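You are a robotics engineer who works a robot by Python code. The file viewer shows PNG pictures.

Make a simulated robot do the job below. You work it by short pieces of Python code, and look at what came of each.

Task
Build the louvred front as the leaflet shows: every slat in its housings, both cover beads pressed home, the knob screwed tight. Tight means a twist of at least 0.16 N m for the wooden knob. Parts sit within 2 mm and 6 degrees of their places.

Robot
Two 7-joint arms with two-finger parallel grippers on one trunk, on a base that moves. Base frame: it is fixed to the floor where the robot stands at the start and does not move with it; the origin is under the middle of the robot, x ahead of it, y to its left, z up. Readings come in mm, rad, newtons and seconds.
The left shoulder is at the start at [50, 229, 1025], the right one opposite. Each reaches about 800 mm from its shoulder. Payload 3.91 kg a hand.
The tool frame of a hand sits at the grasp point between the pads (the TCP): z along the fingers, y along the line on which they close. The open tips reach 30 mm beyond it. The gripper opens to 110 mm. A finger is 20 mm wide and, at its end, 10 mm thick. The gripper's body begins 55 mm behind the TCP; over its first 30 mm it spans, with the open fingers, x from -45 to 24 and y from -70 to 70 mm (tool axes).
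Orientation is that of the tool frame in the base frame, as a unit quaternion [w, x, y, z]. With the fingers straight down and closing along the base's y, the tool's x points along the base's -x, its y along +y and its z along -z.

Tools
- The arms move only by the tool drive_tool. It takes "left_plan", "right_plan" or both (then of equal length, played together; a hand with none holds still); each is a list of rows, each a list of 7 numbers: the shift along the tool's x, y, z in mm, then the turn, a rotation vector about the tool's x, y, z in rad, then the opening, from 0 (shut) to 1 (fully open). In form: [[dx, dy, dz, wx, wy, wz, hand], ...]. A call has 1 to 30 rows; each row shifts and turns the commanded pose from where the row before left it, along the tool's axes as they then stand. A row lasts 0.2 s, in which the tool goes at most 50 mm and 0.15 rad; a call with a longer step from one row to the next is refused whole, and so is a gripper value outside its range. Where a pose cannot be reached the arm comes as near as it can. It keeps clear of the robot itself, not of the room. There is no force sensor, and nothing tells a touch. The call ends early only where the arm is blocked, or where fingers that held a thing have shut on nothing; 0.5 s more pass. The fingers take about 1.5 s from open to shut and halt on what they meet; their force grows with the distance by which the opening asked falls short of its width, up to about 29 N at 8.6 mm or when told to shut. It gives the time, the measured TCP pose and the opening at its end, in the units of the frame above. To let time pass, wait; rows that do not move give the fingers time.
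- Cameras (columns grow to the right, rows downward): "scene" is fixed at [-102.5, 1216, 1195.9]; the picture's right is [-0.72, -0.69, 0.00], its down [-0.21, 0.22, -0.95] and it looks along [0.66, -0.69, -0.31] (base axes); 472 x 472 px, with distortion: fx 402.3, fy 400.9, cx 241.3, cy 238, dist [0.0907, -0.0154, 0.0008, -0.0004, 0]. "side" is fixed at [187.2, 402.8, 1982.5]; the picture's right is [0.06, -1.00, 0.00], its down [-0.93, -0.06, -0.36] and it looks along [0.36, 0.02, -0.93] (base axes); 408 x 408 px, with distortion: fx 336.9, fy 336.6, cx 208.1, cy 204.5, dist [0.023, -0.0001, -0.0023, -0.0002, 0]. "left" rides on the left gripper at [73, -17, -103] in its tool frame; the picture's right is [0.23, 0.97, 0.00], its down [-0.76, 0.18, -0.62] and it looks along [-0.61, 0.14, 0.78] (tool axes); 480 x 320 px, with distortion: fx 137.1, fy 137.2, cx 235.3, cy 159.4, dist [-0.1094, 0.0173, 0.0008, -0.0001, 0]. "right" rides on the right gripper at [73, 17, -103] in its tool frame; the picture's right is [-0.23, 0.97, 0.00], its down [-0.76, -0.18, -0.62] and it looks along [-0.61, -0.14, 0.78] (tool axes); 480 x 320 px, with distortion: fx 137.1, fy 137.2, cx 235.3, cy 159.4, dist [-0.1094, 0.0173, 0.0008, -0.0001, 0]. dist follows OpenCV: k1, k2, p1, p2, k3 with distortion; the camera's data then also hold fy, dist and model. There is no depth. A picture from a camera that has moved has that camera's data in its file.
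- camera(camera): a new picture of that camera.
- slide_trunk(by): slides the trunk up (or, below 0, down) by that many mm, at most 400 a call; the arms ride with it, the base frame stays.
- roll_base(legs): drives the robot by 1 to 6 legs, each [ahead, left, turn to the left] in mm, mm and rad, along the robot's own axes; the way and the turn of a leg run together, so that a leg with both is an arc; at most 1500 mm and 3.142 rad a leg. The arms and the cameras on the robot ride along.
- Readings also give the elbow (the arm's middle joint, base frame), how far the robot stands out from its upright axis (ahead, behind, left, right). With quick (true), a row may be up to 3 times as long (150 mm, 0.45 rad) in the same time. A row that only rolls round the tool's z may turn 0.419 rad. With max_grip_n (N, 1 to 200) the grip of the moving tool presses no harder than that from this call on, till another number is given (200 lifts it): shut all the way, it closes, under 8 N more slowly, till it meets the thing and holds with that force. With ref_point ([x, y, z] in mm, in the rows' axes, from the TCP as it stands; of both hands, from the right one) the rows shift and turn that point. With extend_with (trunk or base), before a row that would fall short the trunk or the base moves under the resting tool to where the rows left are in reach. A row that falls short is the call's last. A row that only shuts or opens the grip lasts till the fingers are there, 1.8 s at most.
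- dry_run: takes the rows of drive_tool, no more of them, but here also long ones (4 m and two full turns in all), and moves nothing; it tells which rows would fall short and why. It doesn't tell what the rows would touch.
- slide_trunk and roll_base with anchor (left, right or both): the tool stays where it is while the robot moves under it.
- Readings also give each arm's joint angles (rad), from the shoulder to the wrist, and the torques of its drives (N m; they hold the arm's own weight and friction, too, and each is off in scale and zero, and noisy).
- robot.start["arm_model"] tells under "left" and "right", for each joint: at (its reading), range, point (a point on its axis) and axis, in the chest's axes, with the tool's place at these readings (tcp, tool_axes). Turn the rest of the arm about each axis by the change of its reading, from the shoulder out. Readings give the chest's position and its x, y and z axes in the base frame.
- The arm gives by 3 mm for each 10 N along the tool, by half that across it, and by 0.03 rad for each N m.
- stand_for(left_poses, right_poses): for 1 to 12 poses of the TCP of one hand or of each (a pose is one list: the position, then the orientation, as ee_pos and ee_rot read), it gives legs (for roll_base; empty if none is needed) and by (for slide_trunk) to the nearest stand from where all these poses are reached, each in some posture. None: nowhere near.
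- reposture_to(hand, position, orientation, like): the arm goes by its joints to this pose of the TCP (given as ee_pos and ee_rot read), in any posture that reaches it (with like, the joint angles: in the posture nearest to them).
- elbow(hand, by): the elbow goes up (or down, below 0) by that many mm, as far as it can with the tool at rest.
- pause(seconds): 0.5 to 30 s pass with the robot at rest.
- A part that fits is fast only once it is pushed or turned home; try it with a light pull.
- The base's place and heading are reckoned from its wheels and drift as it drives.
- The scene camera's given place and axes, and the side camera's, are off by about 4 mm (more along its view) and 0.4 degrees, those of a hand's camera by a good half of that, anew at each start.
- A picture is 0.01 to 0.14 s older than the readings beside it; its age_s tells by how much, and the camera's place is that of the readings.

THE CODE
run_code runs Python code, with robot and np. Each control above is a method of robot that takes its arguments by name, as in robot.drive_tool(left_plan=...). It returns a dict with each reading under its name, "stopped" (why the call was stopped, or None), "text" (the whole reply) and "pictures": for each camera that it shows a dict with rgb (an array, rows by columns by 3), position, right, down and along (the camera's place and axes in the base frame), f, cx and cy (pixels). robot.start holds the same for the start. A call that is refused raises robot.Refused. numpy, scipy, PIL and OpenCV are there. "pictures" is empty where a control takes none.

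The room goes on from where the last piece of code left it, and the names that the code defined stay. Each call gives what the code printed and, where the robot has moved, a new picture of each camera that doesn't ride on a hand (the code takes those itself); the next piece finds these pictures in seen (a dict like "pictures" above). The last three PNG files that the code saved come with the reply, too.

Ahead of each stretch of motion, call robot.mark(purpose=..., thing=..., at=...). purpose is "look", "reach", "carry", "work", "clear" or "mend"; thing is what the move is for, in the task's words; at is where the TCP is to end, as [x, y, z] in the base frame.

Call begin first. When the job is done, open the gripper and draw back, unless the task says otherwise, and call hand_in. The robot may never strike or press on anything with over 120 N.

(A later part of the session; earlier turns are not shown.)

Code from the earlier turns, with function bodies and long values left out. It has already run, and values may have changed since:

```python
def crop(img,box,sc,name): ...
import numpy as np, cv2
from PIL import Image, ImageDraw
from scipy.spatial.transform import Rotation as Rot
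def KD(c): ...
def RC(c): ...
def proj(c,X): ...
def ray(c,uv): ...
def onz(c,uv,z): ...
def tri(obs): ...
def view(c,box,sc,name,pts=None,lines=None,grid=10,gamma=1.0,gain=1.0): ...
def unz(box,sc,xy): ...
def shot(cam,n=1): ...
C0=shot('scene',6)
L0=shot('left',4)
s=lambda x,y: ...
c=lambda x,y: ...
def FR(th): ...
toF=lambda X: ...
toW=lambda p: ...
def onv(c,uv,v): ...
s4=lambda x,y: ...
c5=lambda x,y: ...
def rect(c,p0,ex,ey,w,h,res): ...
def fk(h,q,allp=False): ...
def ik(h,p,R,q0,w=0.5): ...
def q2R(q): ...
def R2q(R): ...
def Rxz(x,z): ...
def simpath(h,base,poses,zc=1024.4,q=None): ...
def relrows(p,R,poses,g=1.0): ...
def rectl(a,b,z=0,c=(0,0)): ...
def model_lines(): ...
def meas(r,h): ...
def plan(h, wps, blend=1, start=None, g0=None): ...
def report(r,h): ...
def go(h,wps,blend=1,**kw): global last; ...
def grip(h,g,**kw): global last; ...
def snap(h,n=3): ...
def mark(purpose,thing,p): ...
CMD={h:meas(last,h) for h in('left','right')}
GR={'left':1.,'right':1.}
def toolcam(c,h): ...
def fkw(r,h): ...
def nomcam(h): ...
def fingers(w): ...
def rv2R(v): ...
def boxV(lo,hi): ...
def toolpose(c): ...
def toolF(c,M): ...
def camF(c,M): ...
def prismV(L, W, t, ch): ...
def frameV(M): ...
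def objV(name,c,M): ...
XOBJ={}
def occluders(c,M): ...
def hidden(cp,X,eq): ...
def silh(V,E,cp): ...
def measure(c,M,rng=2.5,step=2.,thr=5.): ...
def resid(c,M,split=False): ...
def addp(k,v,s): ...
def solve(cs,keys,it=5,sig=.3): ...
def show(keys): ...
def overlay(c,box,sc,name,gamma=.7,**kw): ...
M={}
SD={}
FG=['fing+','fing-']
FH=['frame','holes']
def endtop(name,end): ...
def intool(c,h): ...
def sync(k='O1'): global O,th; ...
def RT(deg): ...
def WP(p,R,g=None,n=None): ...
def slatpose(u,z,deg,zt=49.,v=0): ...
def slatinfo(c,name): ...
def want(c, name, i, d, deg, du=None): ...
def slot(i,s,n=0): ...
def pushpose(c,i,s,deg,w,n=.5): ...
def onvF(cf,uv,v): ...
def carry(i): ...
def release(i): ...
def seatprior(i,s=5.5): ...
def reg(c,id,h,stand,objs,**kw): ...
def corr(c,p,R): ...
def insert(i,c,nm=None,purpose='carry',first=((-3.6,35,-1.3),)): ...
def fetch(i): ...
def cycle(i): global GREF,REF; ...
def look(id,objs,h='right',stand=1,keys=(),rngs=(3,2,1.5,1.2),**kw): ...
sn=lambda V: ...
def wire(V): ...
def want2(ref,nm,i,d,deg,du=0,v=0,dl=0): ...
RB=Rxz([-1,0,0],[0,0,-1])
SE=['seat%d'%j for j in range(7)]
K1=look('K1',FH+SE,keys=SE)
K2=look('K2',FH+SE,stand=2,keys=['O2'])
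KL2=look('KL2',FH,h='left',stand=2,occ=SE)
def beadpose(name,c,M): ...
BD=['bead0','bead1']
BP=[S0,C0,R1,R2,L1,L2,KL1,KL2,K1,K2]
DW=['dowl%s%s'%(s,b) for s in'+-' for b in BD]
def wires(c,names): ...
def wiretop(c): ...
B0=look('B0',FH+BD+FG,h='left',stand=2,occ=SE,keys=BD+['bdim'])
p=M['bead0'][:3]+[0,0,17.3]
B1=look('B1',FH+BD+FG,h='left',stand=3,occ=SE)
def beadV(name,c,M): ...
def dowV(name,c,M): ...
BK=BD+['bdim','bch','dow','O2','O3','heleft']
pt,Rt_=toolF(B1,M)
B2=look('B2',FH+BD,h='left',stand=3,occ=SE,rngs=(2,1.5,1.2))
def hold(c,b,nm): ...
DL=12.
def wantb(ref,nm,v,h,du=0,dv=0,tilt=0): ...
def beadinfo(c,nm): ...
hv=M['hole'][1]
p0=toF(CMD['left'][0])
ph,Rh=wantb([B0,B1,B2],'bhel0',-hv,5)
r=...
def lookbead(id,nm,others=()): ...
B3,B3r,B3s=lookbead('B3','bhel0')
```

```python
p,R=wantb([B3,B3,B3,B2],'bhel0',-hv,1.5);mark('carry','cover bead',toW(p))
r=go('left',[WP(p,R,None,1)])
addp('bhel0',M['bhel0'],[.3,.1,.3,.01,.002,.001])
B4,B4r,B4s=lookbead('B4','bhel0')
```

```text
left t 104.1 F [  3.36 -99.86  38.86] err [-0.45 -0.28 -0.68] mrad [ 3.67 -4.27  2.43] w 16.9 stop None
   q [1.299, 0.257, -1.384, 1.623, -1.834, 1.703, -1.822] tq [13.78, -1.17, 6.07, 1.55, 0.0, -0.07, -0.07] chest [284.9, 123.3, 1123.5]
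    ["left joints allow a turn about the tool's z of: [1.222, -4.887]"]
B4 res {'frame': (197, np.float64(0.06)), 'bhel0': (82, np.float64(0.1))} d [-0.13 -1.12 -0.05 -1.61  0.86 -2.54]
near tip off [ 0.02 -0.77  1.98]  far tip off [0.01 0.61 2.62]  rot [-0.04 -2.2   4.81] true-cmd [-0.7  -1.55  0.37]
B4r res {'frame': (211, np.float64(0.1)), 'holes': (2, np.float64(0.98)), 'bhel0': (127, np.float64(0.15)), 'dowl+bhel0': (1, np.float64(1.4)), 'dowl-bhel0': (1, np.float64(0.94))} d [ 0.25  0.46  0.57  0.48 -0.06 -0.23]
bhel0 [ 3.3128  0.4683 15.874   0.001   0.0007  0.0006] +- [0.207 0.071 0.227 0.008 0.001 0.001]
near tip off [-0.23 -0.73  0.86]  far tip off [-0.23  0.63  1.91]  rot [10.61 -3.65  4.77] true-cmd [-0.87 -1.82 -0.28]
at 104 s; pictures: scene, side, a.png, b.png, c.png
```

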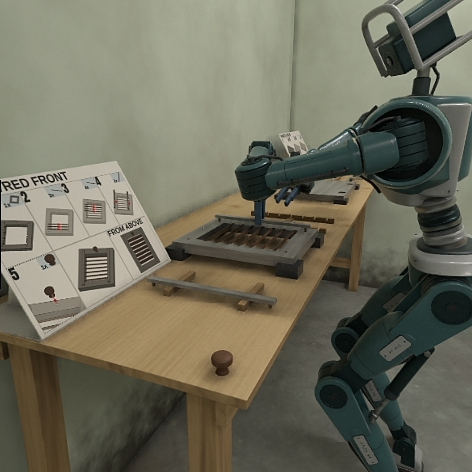

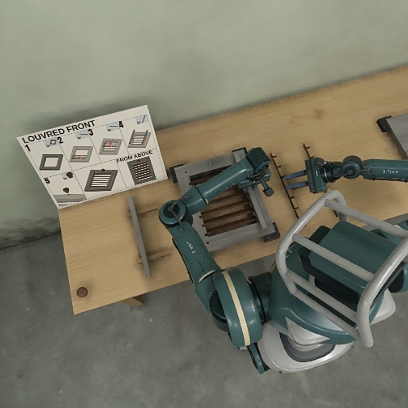

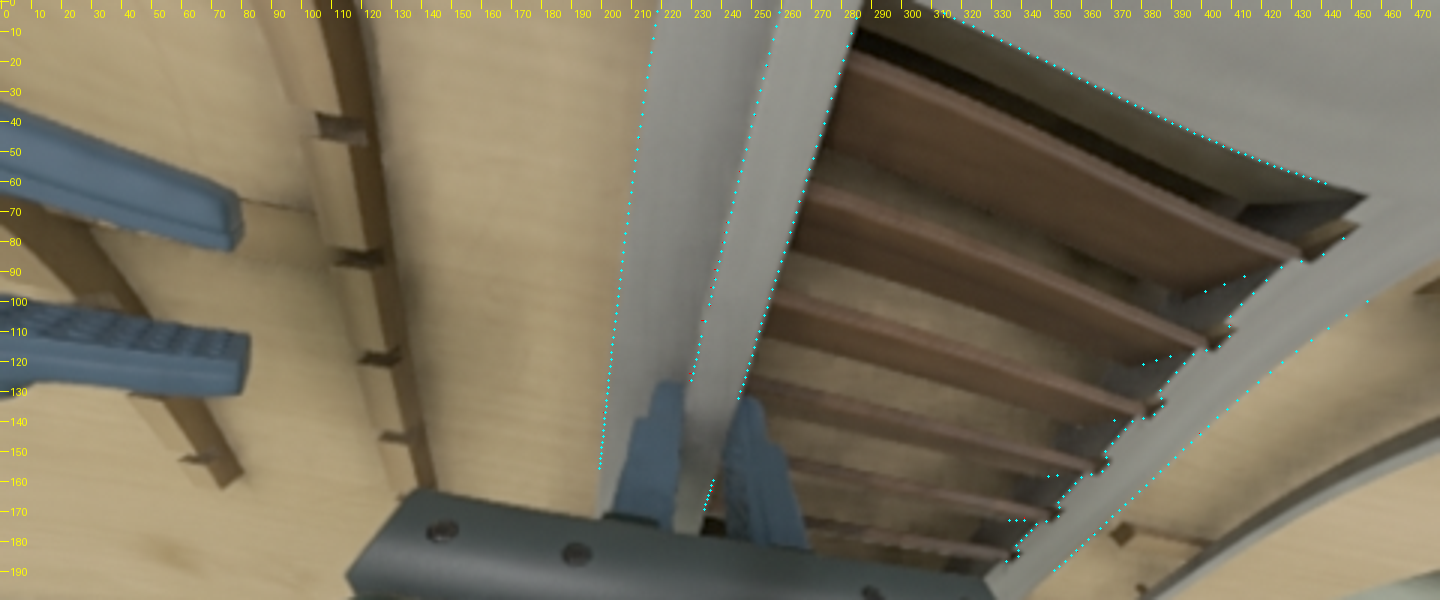

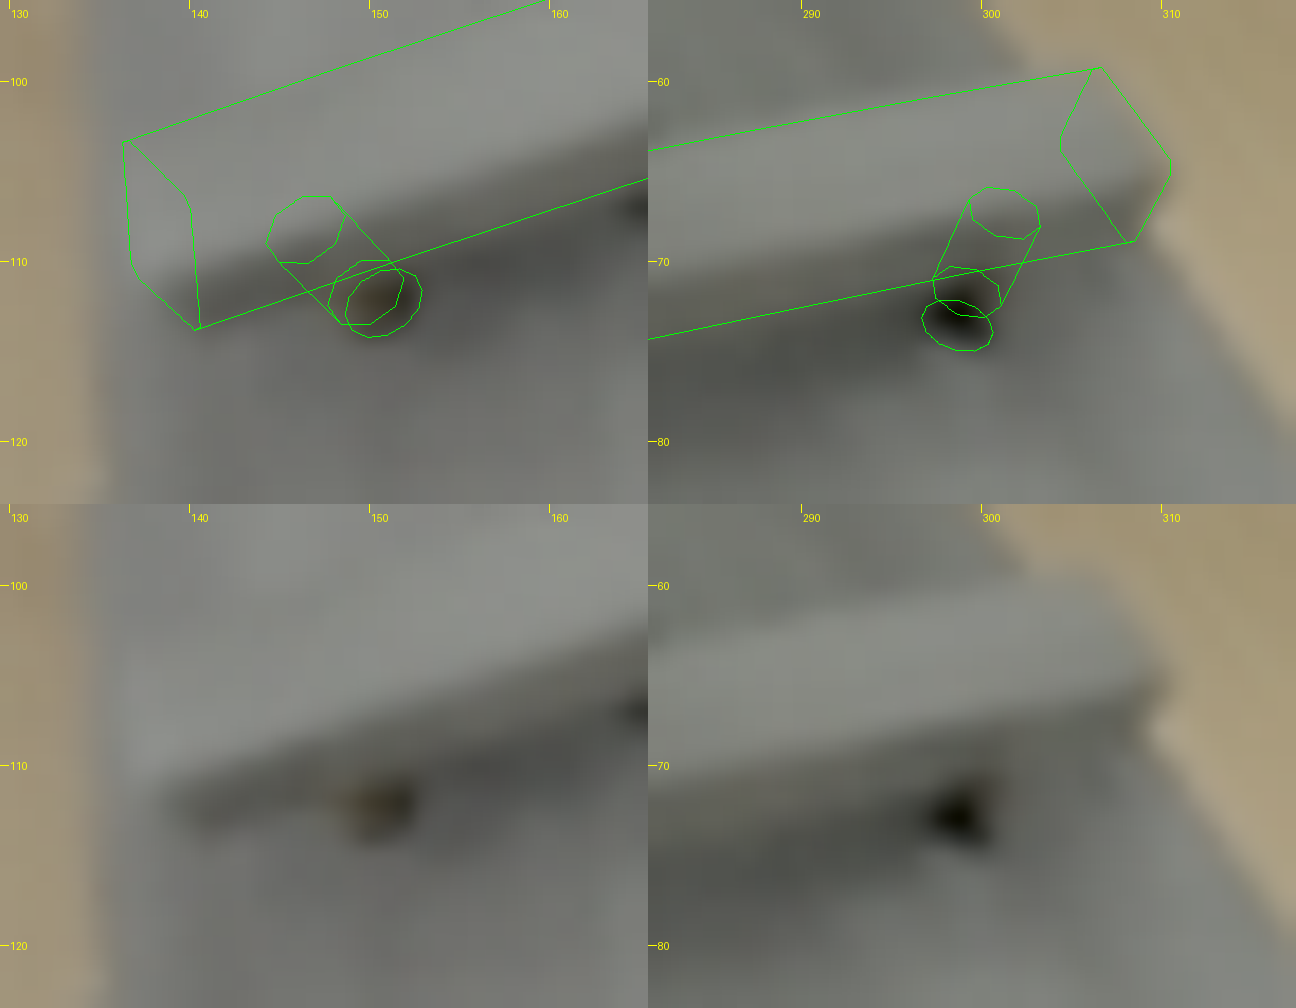

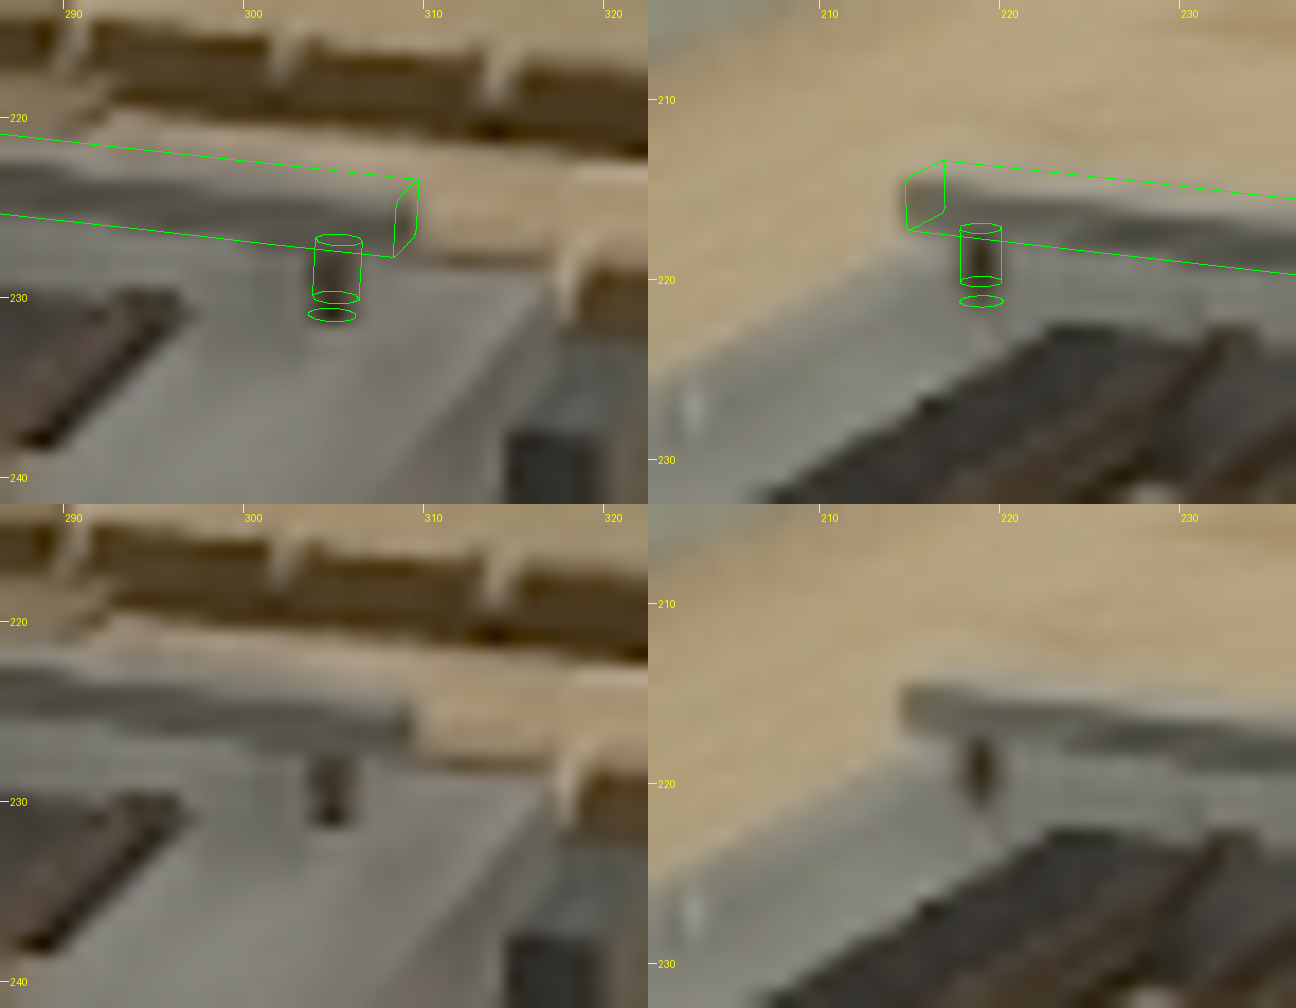

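```python
W=[wantb([B4,B4,B3],'bhel0',-hv,h) for h in(0,-2,-4.5,-7)];mark('carry','cover bead',toW(W[-1][0]))
r=go('left',[WP(p,R,None,1) for p,R in W])
addp('bhel0b',M['bhel0'],[.5,.1,2,.02,.02,.002])
B5,B5r,B5s=lookbead('B5','bhel0b')
```

```text
left t 105.4 F [  3.36 -99.01  31.26] err [-0.92  0.15  0.16] mrad [-3.73  1.61 -2.35] w 16.9 stop None
   q [1.283, 0.267, -1.388, 1.623, -1.841, 1.682, -1.834] tq [13.83, 0.09, 5.93, 1.8, 0.03, 0.28, 0.11] chest [284.9, 123.3, 1123.5]
    ["left joints allow a turn about the tool's z of: [1.047, -4.887]"]
B5 res {'frame': (177, np.float64(0.05)), 'bhel0b': (84, np.float64(0.06))} d [ 0.56 -1.69  0.13 -1.05  0.33 -1.82]
near tip off [ 0.22 -0.38 -2.95]  far tip off [ 0.21 -0.22 -5.78]  rot [-33.17   9.86   0.72] true-cmd [-0.51 -1.24  0.76]
B5r res {'frame': (180, np.float64(0.1)), 'bhel0b': (112, np.float64(0.25))} d [-0.16  0.72 -0.22  0.75 -1.41  0.32]
bhel0b [ 2.8563  0.5142 15.3093  0.0287 -0.0014  0.0022] +- [0.287 0.081 0.348 0.013 0.002 0.001]
near tip off [ 0.8  -0.16 -5.75]  far tip off [ 0.8  -0.48 -5.91]  rot [-31.58   0.56  -1.12] true-cmd [-0.58 -1.43  0.36]
at 105 s; pictures: scene, side, a.png, b.png, c.png
```

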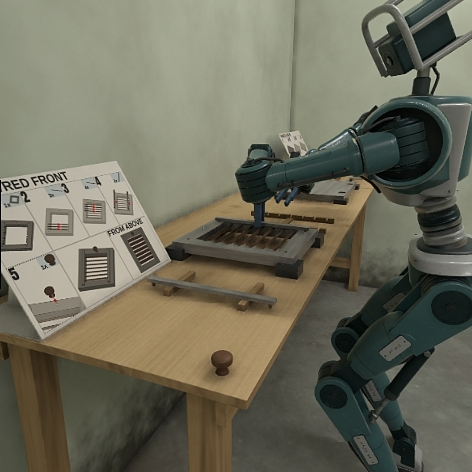

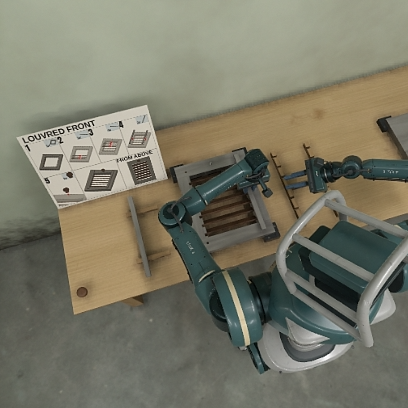

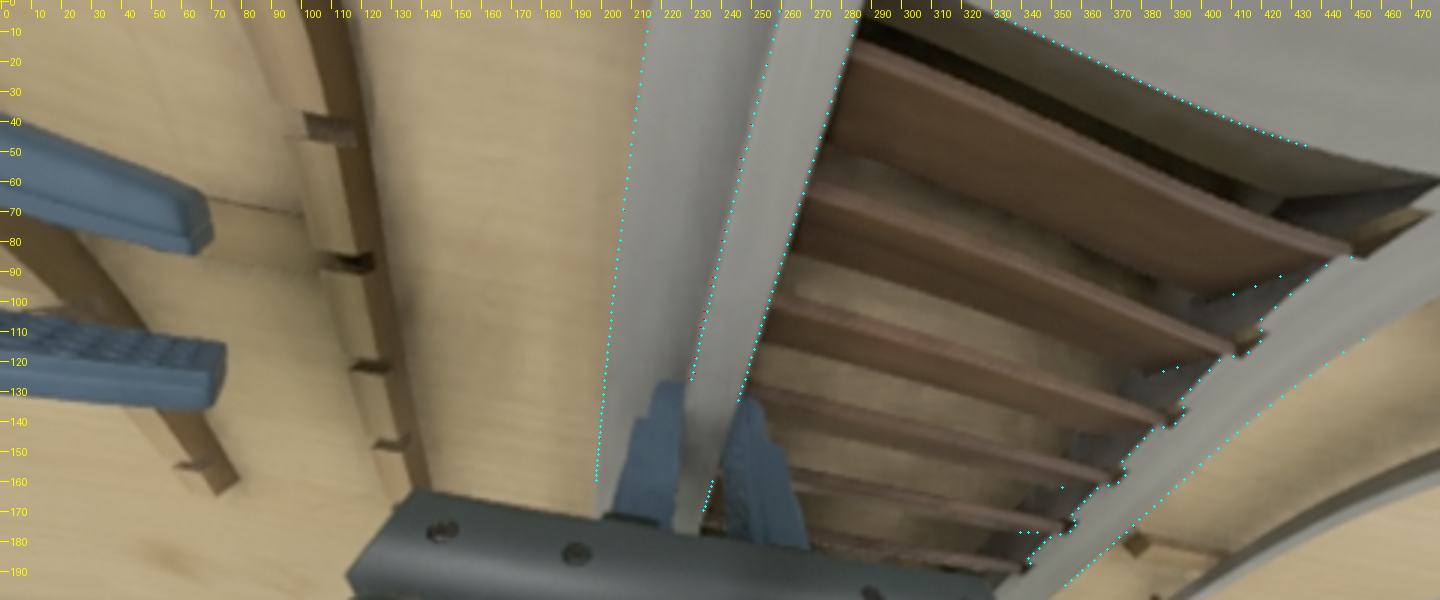

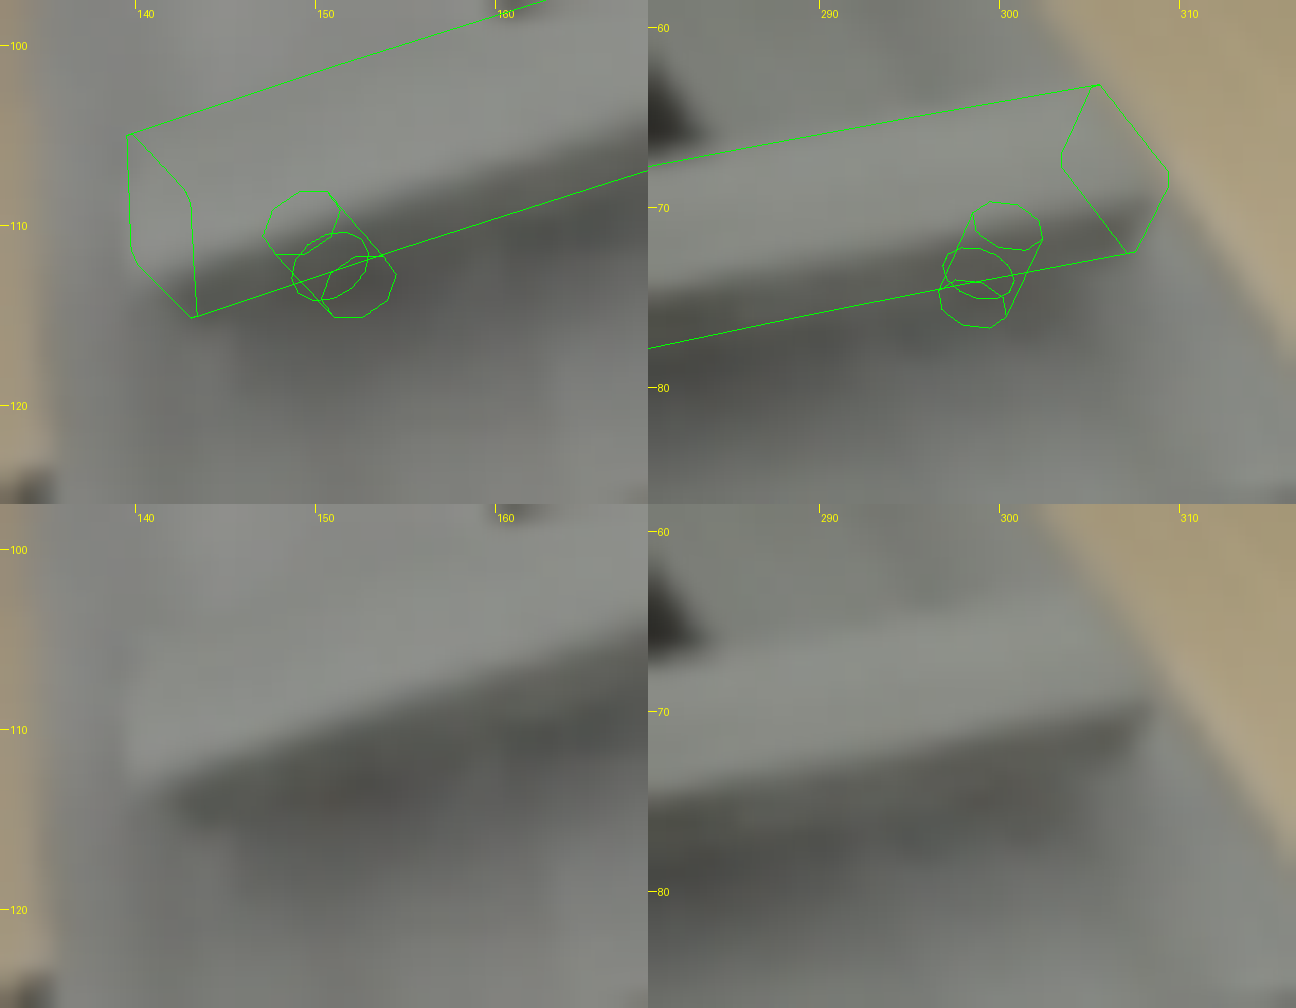

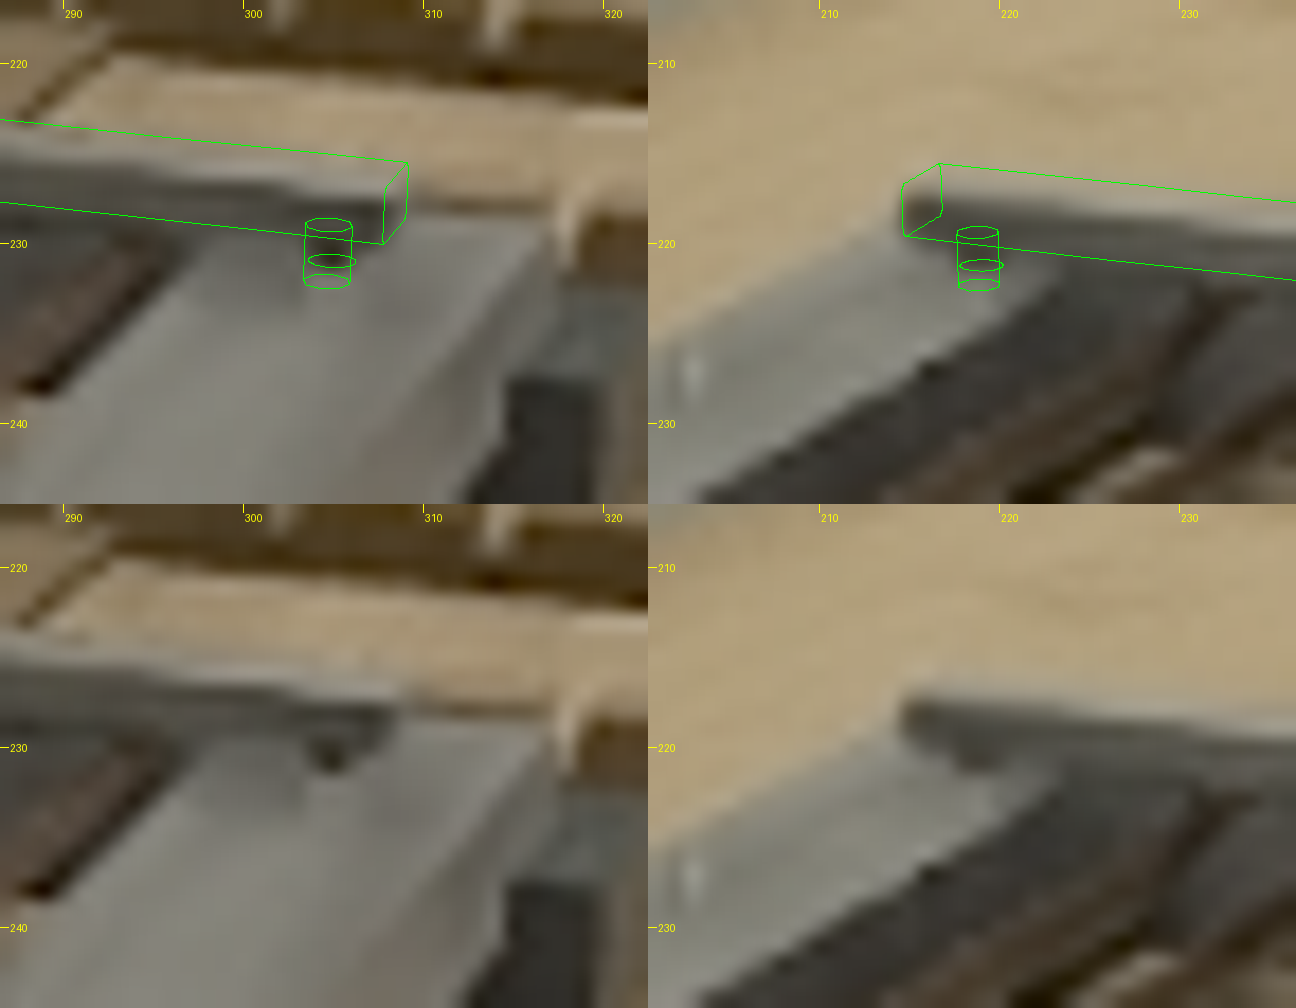

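```python
mark('work','cover bead',toW((0,-hv,40)))
r=grip('left',.215)
pb,Rb=corr([B3,B4,B5],np.array([0,-hv,52.]),RB)
r=go('left',[WP(pb,Rb,None,2)])
r=grip('left',0);tq0=np.array(r['left_joint torques'])
c0=shot('scene',3)
r=go('left',[WP(pb+[0,0,-12],Rb,None,2),WP(pb+[0,0,-27],Rb,None,4)])
def force(r,h,tq0):
    q=np.array(r[h+'_joint angles']);p0,_=fk(h,q);J=np.array([(fk(h,q+1e-4*np.eye(7)[i])[0]-p0)/1e-4/1000 for i in range(7)])
    return np.linalg.lstsq(J,np.array(r[h+'_joint torques'])-tq0,rcond=None)[0]
print('force',force(r,'left',tq0))
addp('beadR',[0,-hv,10,0,0,0],[.3,.3,3,.002,.02,.001])
B6=look('B6',FH,h='left',stand=3,occ=SE+['beadR']);print(toolF(B6,M)[0])
c1=reg(shot('scene',3),'B6s','scene',0,[]);c0=reg(c0,'x','scene',0,[])
Image.fromarray(np.vstack([view(camF(cc,M),(205,208,320,236),12,None,gamma=.7,lines=l) for cc,l in((c0,None),(c1,None),(c1,wires(c1,['beadR'])))])).save('b.png')
overlay(B6,(0,0,480,200),3,'a.png')
```

```text
left t 106.2 F [  3.27 -98.66  31.06] err [-1.01  0.5  -0.04] mrad [-3.73  1.61 -2.35] w 24.1 stop None
   q [1.283, 0.267, -1.388, 1.623, -1.841, 1.682, -1.834] tq [14.51, -0.93, 5.98, 1.59, 0.07, 0.02, -0.01] chest [284.8, 123.4, 1123.5]
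    ["left joints allow a turn about the tool's z of: [1.047, -4.887]"]
left t 107.2 F [  1.17 -97.14  52.26] err [0.29 1.67 0.24] mrad [-3.47 -0.25  1.8 ] w 24.1 stop None
   q [1.312, 0.272, -1.365, 1.648, -1.81, 1.716, -1.819] tq [14.17, -0.44, 6.06, 1.26, 0.05, 0.03, -0.04] chest [284.8, 123.4, 1123.5]
    ["left joints allow a turn about the tool's z of: [1.222, -4.887]"]
left t 107.9 F [  1.48 -97.46  52.16] err [0.6  1.34 0.14] mrad [-3.83 -2.22 -0.17] w 0.0 stop None
   q [1.312, 0.271, -1.367, 1.646, -1.81, 1.716, -1.819] tq [13.86, -0.26, 6.07, 1.69, 0.06, 0.0, -0.04] chest [284.8, 123.4, 1123.5]
    ["left joints allow a turn about the tool's z of: [1.222, -4.887]"]
left t 109.5 F [  1.06 -98.59  40.76] err [ 0.18  0.22 15.74] mrad [-2.55 -6.5  -0.17] w 0.0 stop None
   q [1.297, 0.269, -1.382, 1.634, -1.829, 1.693, -1.827] tq [2.63, -0.3, -2.4, -0.79, -0.48, -1.45, -0.06] chest [283.6, 123.3, 1122.8]
    ["left joints allow a turn about the tool's z of: [1.222, -4.887]"]
force [  3.9   -6.49 -31.45]
B6 res {'frame': (200, np.float64(0.05))} d [-0.35 -1.02 -0.34 -2.66  0.38 -2.87]
[  0.84 -99.48  40.97]
at 110 s; pictures: scene, side, b.png, a.png
```

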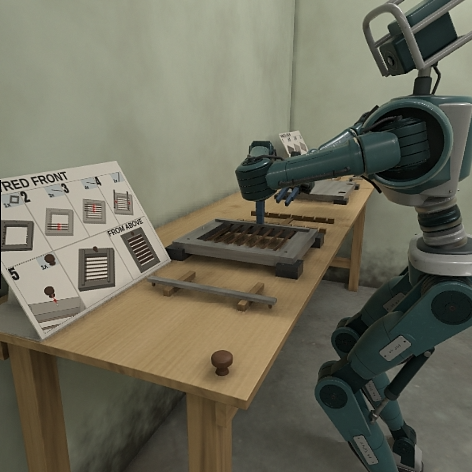

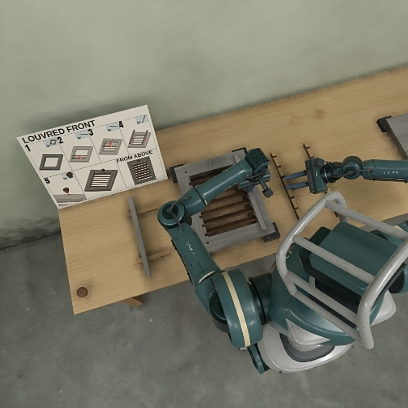

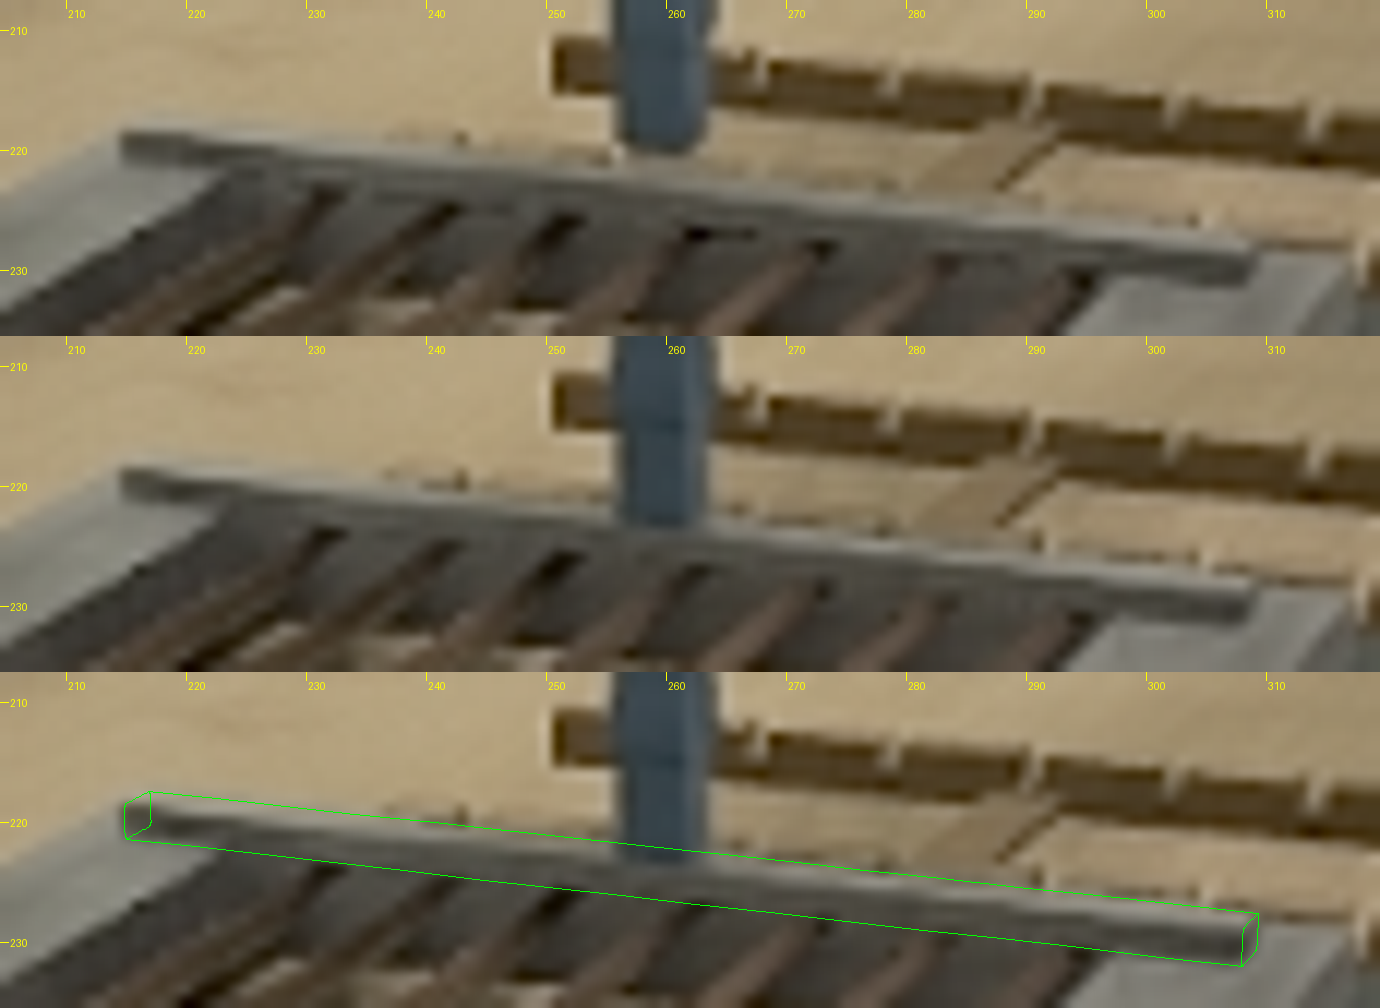

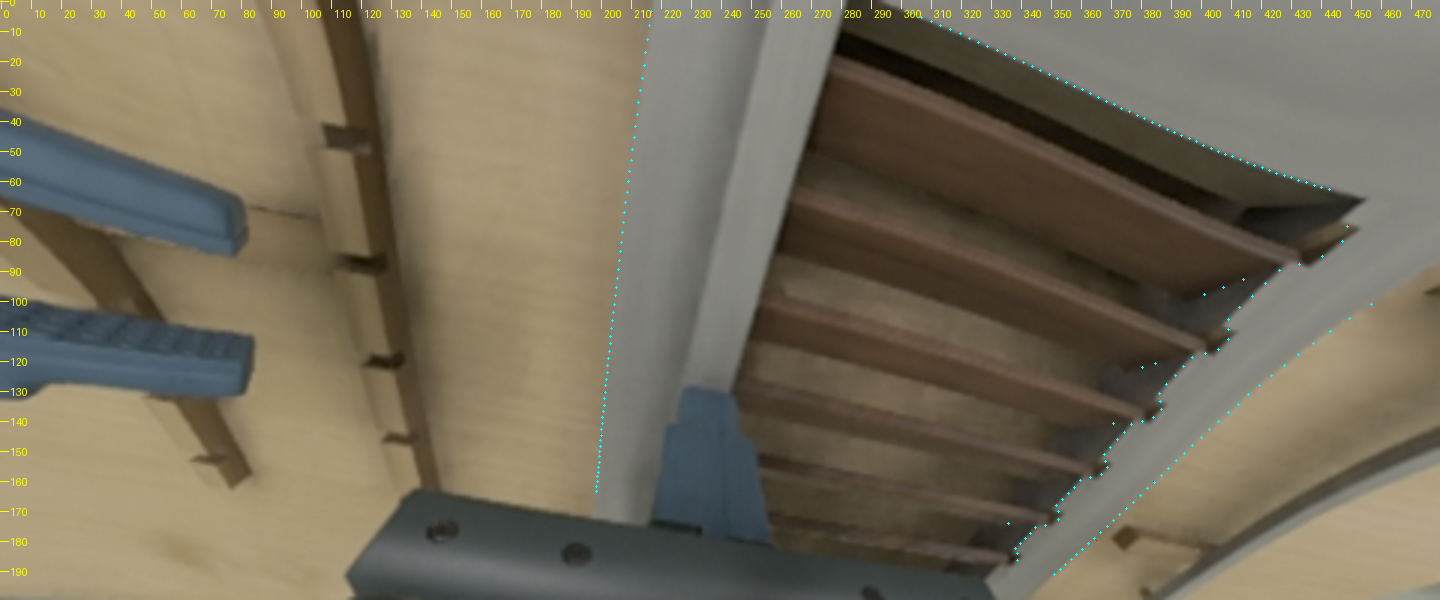

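```python
def shift(a,b,box):
    A=np.asarray(a['rgb'],float).mean(2);B=np.asarray(b['rgb'],float).mean(2);gy,gx=np.gradient((A+B)/2);sl=(slice(box[1],box[3]),slice(box[0],box[2]))
    X=np.stack([-gy[sl].ravel(),np.ones(gy[sl].size),A[sl].ravel()],1);return round(float(np.linalg.lstsq(X,(B-A)[sl].ravel(),rcond=None)[0][0]),3)
bxs=[(216,215,235,221),(285,223,308,230)]
print('px shift by first press',[shift(c0,c1,b) for b in bxs])
r=go('left',[WP(pb+[0,0,-35],Rb,None,3)],blend=0);print('force',force(r,'left',tq0))
c2=shot('scene',3);print('px shift by more',[shift(c1,c2,b) for b in bxs])
B7=look('B7',FH,h='left',stand=3,occ=SE+['beadR']);print(toolF(B7,M)[0])
```

```text
px shift by first press [0.361, 0.675]
left t 110.3 F [  0.84 -98.61  40.76] err [-0.04  0.19 23.74] mrad [-8.81 -7.43 -0.16] w 0.0 stop None
   q [1.295, 0.269, -1.382, 1.632, -1.831, 1.689, -1.829] tq [-3.0, -0.68, -7.05, -2.12, -0.67, -1.86, -0.1] chest [282.5, 122.3, 1123.1]
    ["left joints allow a turn about the tool's z of: [1.222, -4.887]"]
force [  5.35  -9.83 -47.42]
px shift by more [-0.002, 0.02]
B7 res {'frame': (198, np.float64(0.06))} d [ 0.11 -0.9  -0.47 -1.3   0.53 -2.4 ]
[  0.77 -99.39  41.01]
at 110 s; pictures: scene, side
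```

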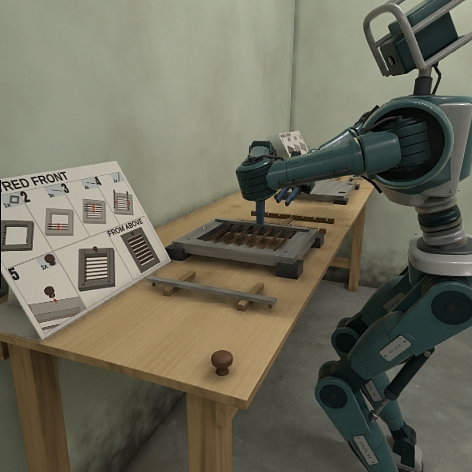

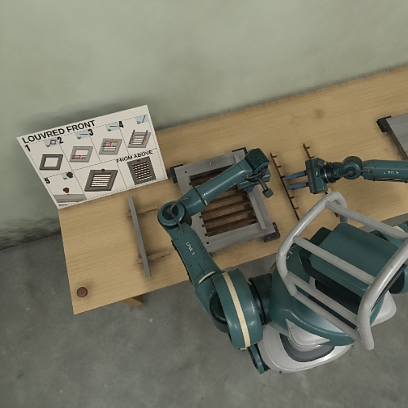

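```python
def pullcheck(pb,Rb,cref,bxs):
    mark('work','cover bead',toW(pb+[0,0,-20]))
    r=go('left',[WP(pb+[0,0,-11],Rb,0,2),WP(pb+[0,0,-4],Rb,0,1)],blend=0)
    r=grip('left',.23)
    ca=shot('scene',3);print('after unloading',[shift(cref,ca,b) for b in bxs])
    r=go('left',[WP(pb+[0,0,-20.5],Rb,None,2)])
    r=grip('left',0,max_grip_n=2.5);t0=np.array(r['left_joint torques'])
    r=go('left',[WP(pb+[0,0,-17],Rb,None,2)],blend=0);print('force',force(r,'left',t0))
    cb=shot('scene',3);print('under pull',[shift(cref,cb,b) for b in bxs]);return ca,cb
bxs=[(216,215,235,221),(285,223,308,230),(310,226,317,231)]
ca,cb=pullcheck(pb,Rb,c2,bxs)
Image.fromarray(np.vstack([view(cc,(205,208,320,236),12,None,gamma=.7) for cc in(c2,ca,cb)])).save('b.png')
view(snap('right'),(125,50,330,135),7,'a.png',gamma=.7)
```

```text
left t 111.3 F [   1.49 -100.02   48.46] err [ 0.61 -1.22  0.44] mrad [ 0.81  1.03 -0.17] w 0.0 stop None
   q [1.314, 0.267, -1.375, 1.637, -1.808, 1.709, -1.819] tq [14.28, -0.8, 6.08, 1.45, 0.05, -0.04, -0.07] chest [284.5, 123.8, 1123.1]
    ["left joints allow a turn about the tool's z of: [1.222, -4.887]"]
left t 112.1 F [  2.27 -99.35  47.86] err [ 1.39 -0.55 -0.16] mrad [ 0.81  1.03 -0.17] w 24.6 stop None
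   q [1.314, 0.267, -1.377, 1.637, -1.81, 1.707, -1.82] tq [13.91, -0.67, 5.95, 1.57, 0.03, -0.02, -0.03] chest [284.5, 123.9, 1123.3]
    ["left joints allow a turn about the tool's z of: [1.222, -4.887]"]
after unloading [0.032, -0.058, 0.008]
left t 113.2 F [  1.05 -98.9   31.86] err [ 0.17 -0.1   0.34] mrad [-1.16  1.37 -0.17] w 24.6 stop None
   q [1.29, 0.271, -1.398, 1.634, -1.834, 1.679, -1.824] tq [14.17, -0.53, 6.15, 1.82, 0.04, -0.01, -0.03] chest [284.5, 123.9, 1123.3]
    ["left joints allow a turn about the tool's z of: [1.222, -4.887]"]
left t 114.5 F [  0.06 -99.28  33.16] err [-0.82 -0.48  1.64] mrad [-7.07  2.42 -2.13] w 17.8 stop None
   q [1.29, 0.271, -1.396, 1.634, -1.833, 1.677, -1.827] tq [14.24, 1.01, 6.02, 1.15, -0.26, 0.49, -0.06] chest [284.5, 123.7, 1123.3]
    ["left joints allow a turn about the tool's z of: [1.222, -4.887]"]
left t 115.3 F [   0.19 -100.08   34.56] err [-0.69 -1.27 -0.46] mrad [-2.78  3.69 -0.17] w 18.1 stop None
   q [1.293, 0.267, -1.395, 1.63, -1.829, 1.681, -1.826] tq [16.01, -0.05, 7.01, 1.35, -0.22, 0.3, -0.11] chest [284.6, 123.8, 1123.2]
    ["left joints allow a turn about the tool's z of: [1.222, -4.887]"]
force [ 0.58 -1.75  3.48]
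under pull [0.077, -0.025, 0.0]
at 115 s; pictures: scene, side, b.png, a.png
```

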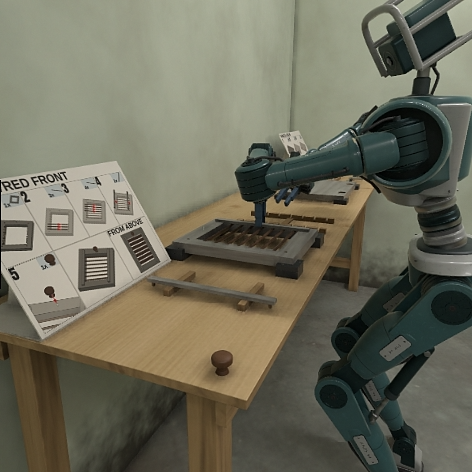

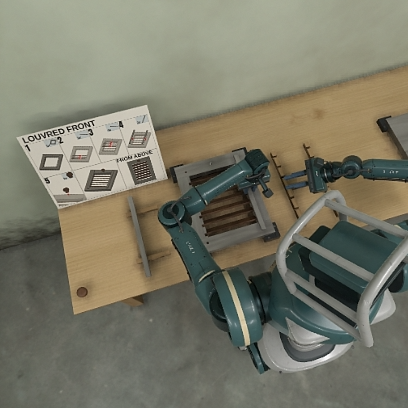

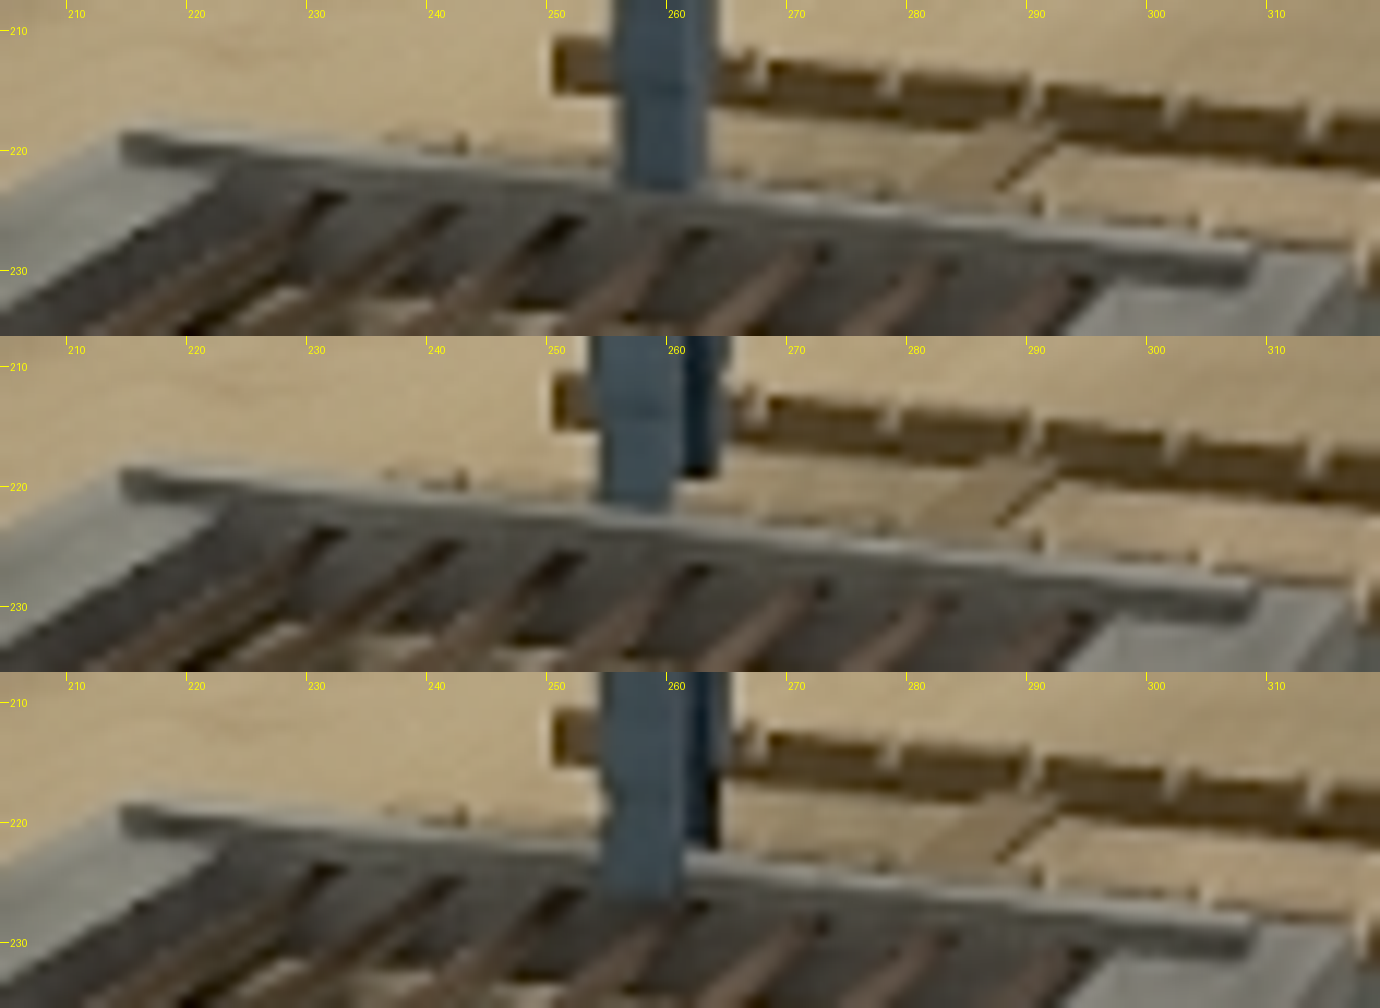

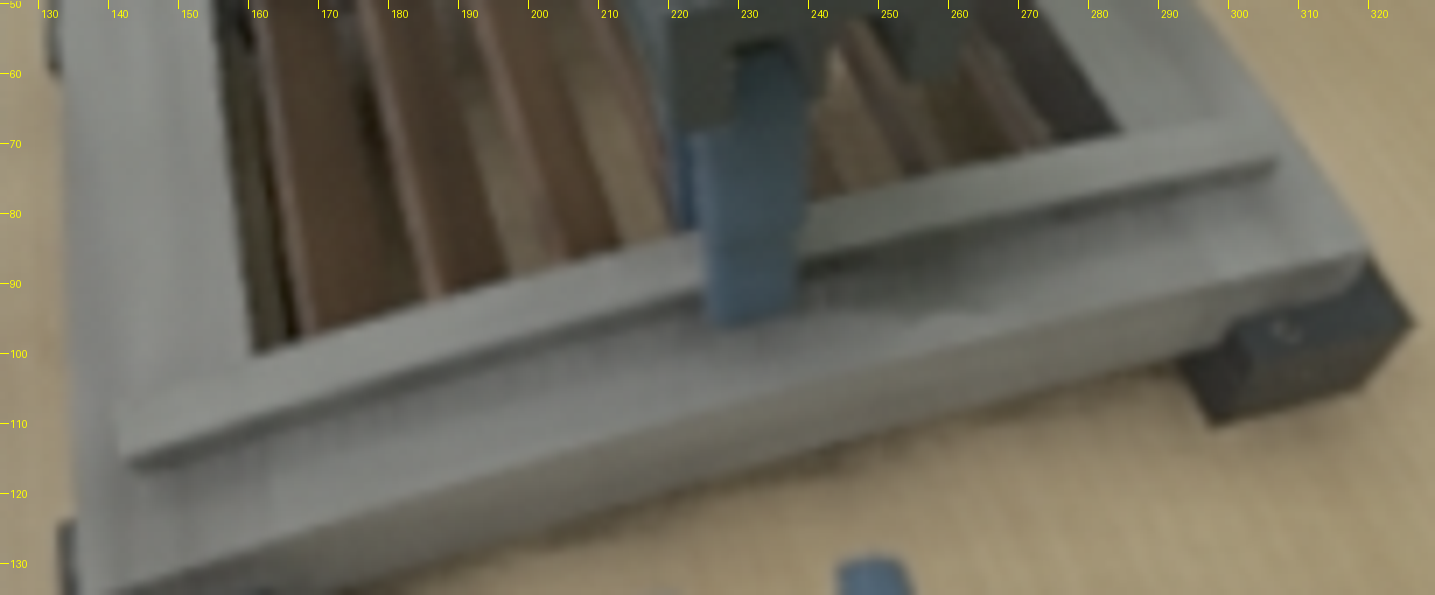

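```python
mark('clear','cover bead',toW(pb+[0,0,10]))
r=grip('left',.27,max_grip_n=200)
pg,Rg=corr([B1,B2],M['bead1'][:3]+[0,0,16.5],RB)
wp=[WP(pb+[0,0,3],Rb,.3,1),WP(pb+[-3,25,20],Rb,.3,1),WP(pg+[0,-25,70],Rg,.3,None),WP(pg+[0,0,35],Rg,.3,1),WP(pg,Rg,.3,2)]
t=robot.dry_run(left_plan=plan('left',wp)[0])['text'];print(t);assert 'every row' in t
mark('reach','cover bead',toW(pg))
r=go('left',wp)
E1=look('E1',FH+['bead1'],h='left',stand=3,occ=SE+['beadR'],rngs=(2,1.5,1.2))
pt,Rt_=toolF(E1,M);e=M['bead1'][:3]+[0,0,16.5]-pt;print('off',e,1000*Rot.from_matrix(Rt_@RB.T).as_rotvec())
overlay(E1,(0,0,480,200),3,'a.png')
K3=look('K3',FH+['beadR'],stand=2,occ=SE);C3=reg(shot('scene',3),'C3','scene',0,['beadR'])
for k in range(2): measure(K3,M,1.2);measure(C3,M,1.2);solve([K3,C3],['beadR'],3)
show(['beadR'])
Image.fromarray(np.vstack([view(camF(K3,M),(125,55,330,135),7,None,gamma=.7,lines=l) for l in(None,wires(K3,['beadR']))])).save('b.png')
```

```text
left t 115.8 F [  0.2  -99.76  37.06] err [-0.68 -0.96  2.04] mrad [ 0.11 -2.91 -0.17] w 30.0 stop None
   q [1.297, 0.271, -1.395, 1.641, -1.833, 1.684, -1.82] tq [14.27, -0.96, 5.88, 1.77, 0.04, -0.02, -0.06] chest [284.6, 123.9, 1123.3]
    ["left joints allow a turn about the tool's z of: [1.222, -4.887]"]
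every row is in reach
left t 119.2 F [-36.48 327.04  -4.84] err [0.38 0.72 0.62] mrad [ 1.04 -0.55  0.49] w 33.1 stop None
   q [1.031, 1.372, -1.25, 1.777, -1.719, 1.389, -2.749] tq [8.04, 4.66, 5.94, 0.91, -0.06, -0.08, 0.02] chest [286.2, 123.1, 1123.7]
    ["left joints allow a turn about the tool's z of: [0.175, -5.76]"]
E1 res {'frame': (42, np.float64(0.04)), 'bead1': (116, np.float64(0.08))} d [-0.14 -0.1  -0.14 -0.92 -0.01 -1.42]
off [ 1.07 -0.7  -0.66] [ 3.66 -1.41  1.05]
K3 res {'frame': (340, np.float64(0.04)), 'holes': (4, np.float64(0.18)), 'beadR': (148, np.float64(0.16))} d [-0.57  0.14  0.03  1.77 -0.56  0.07]
beadR [  -0.1154 -100.8978   10.4844    0.0003   -0.0026   -0.0001] +- [0.232 0.207 0.206 0.002 0.002 0.001]
at 119 s; pictures: scene, side, a.png, b.png
```

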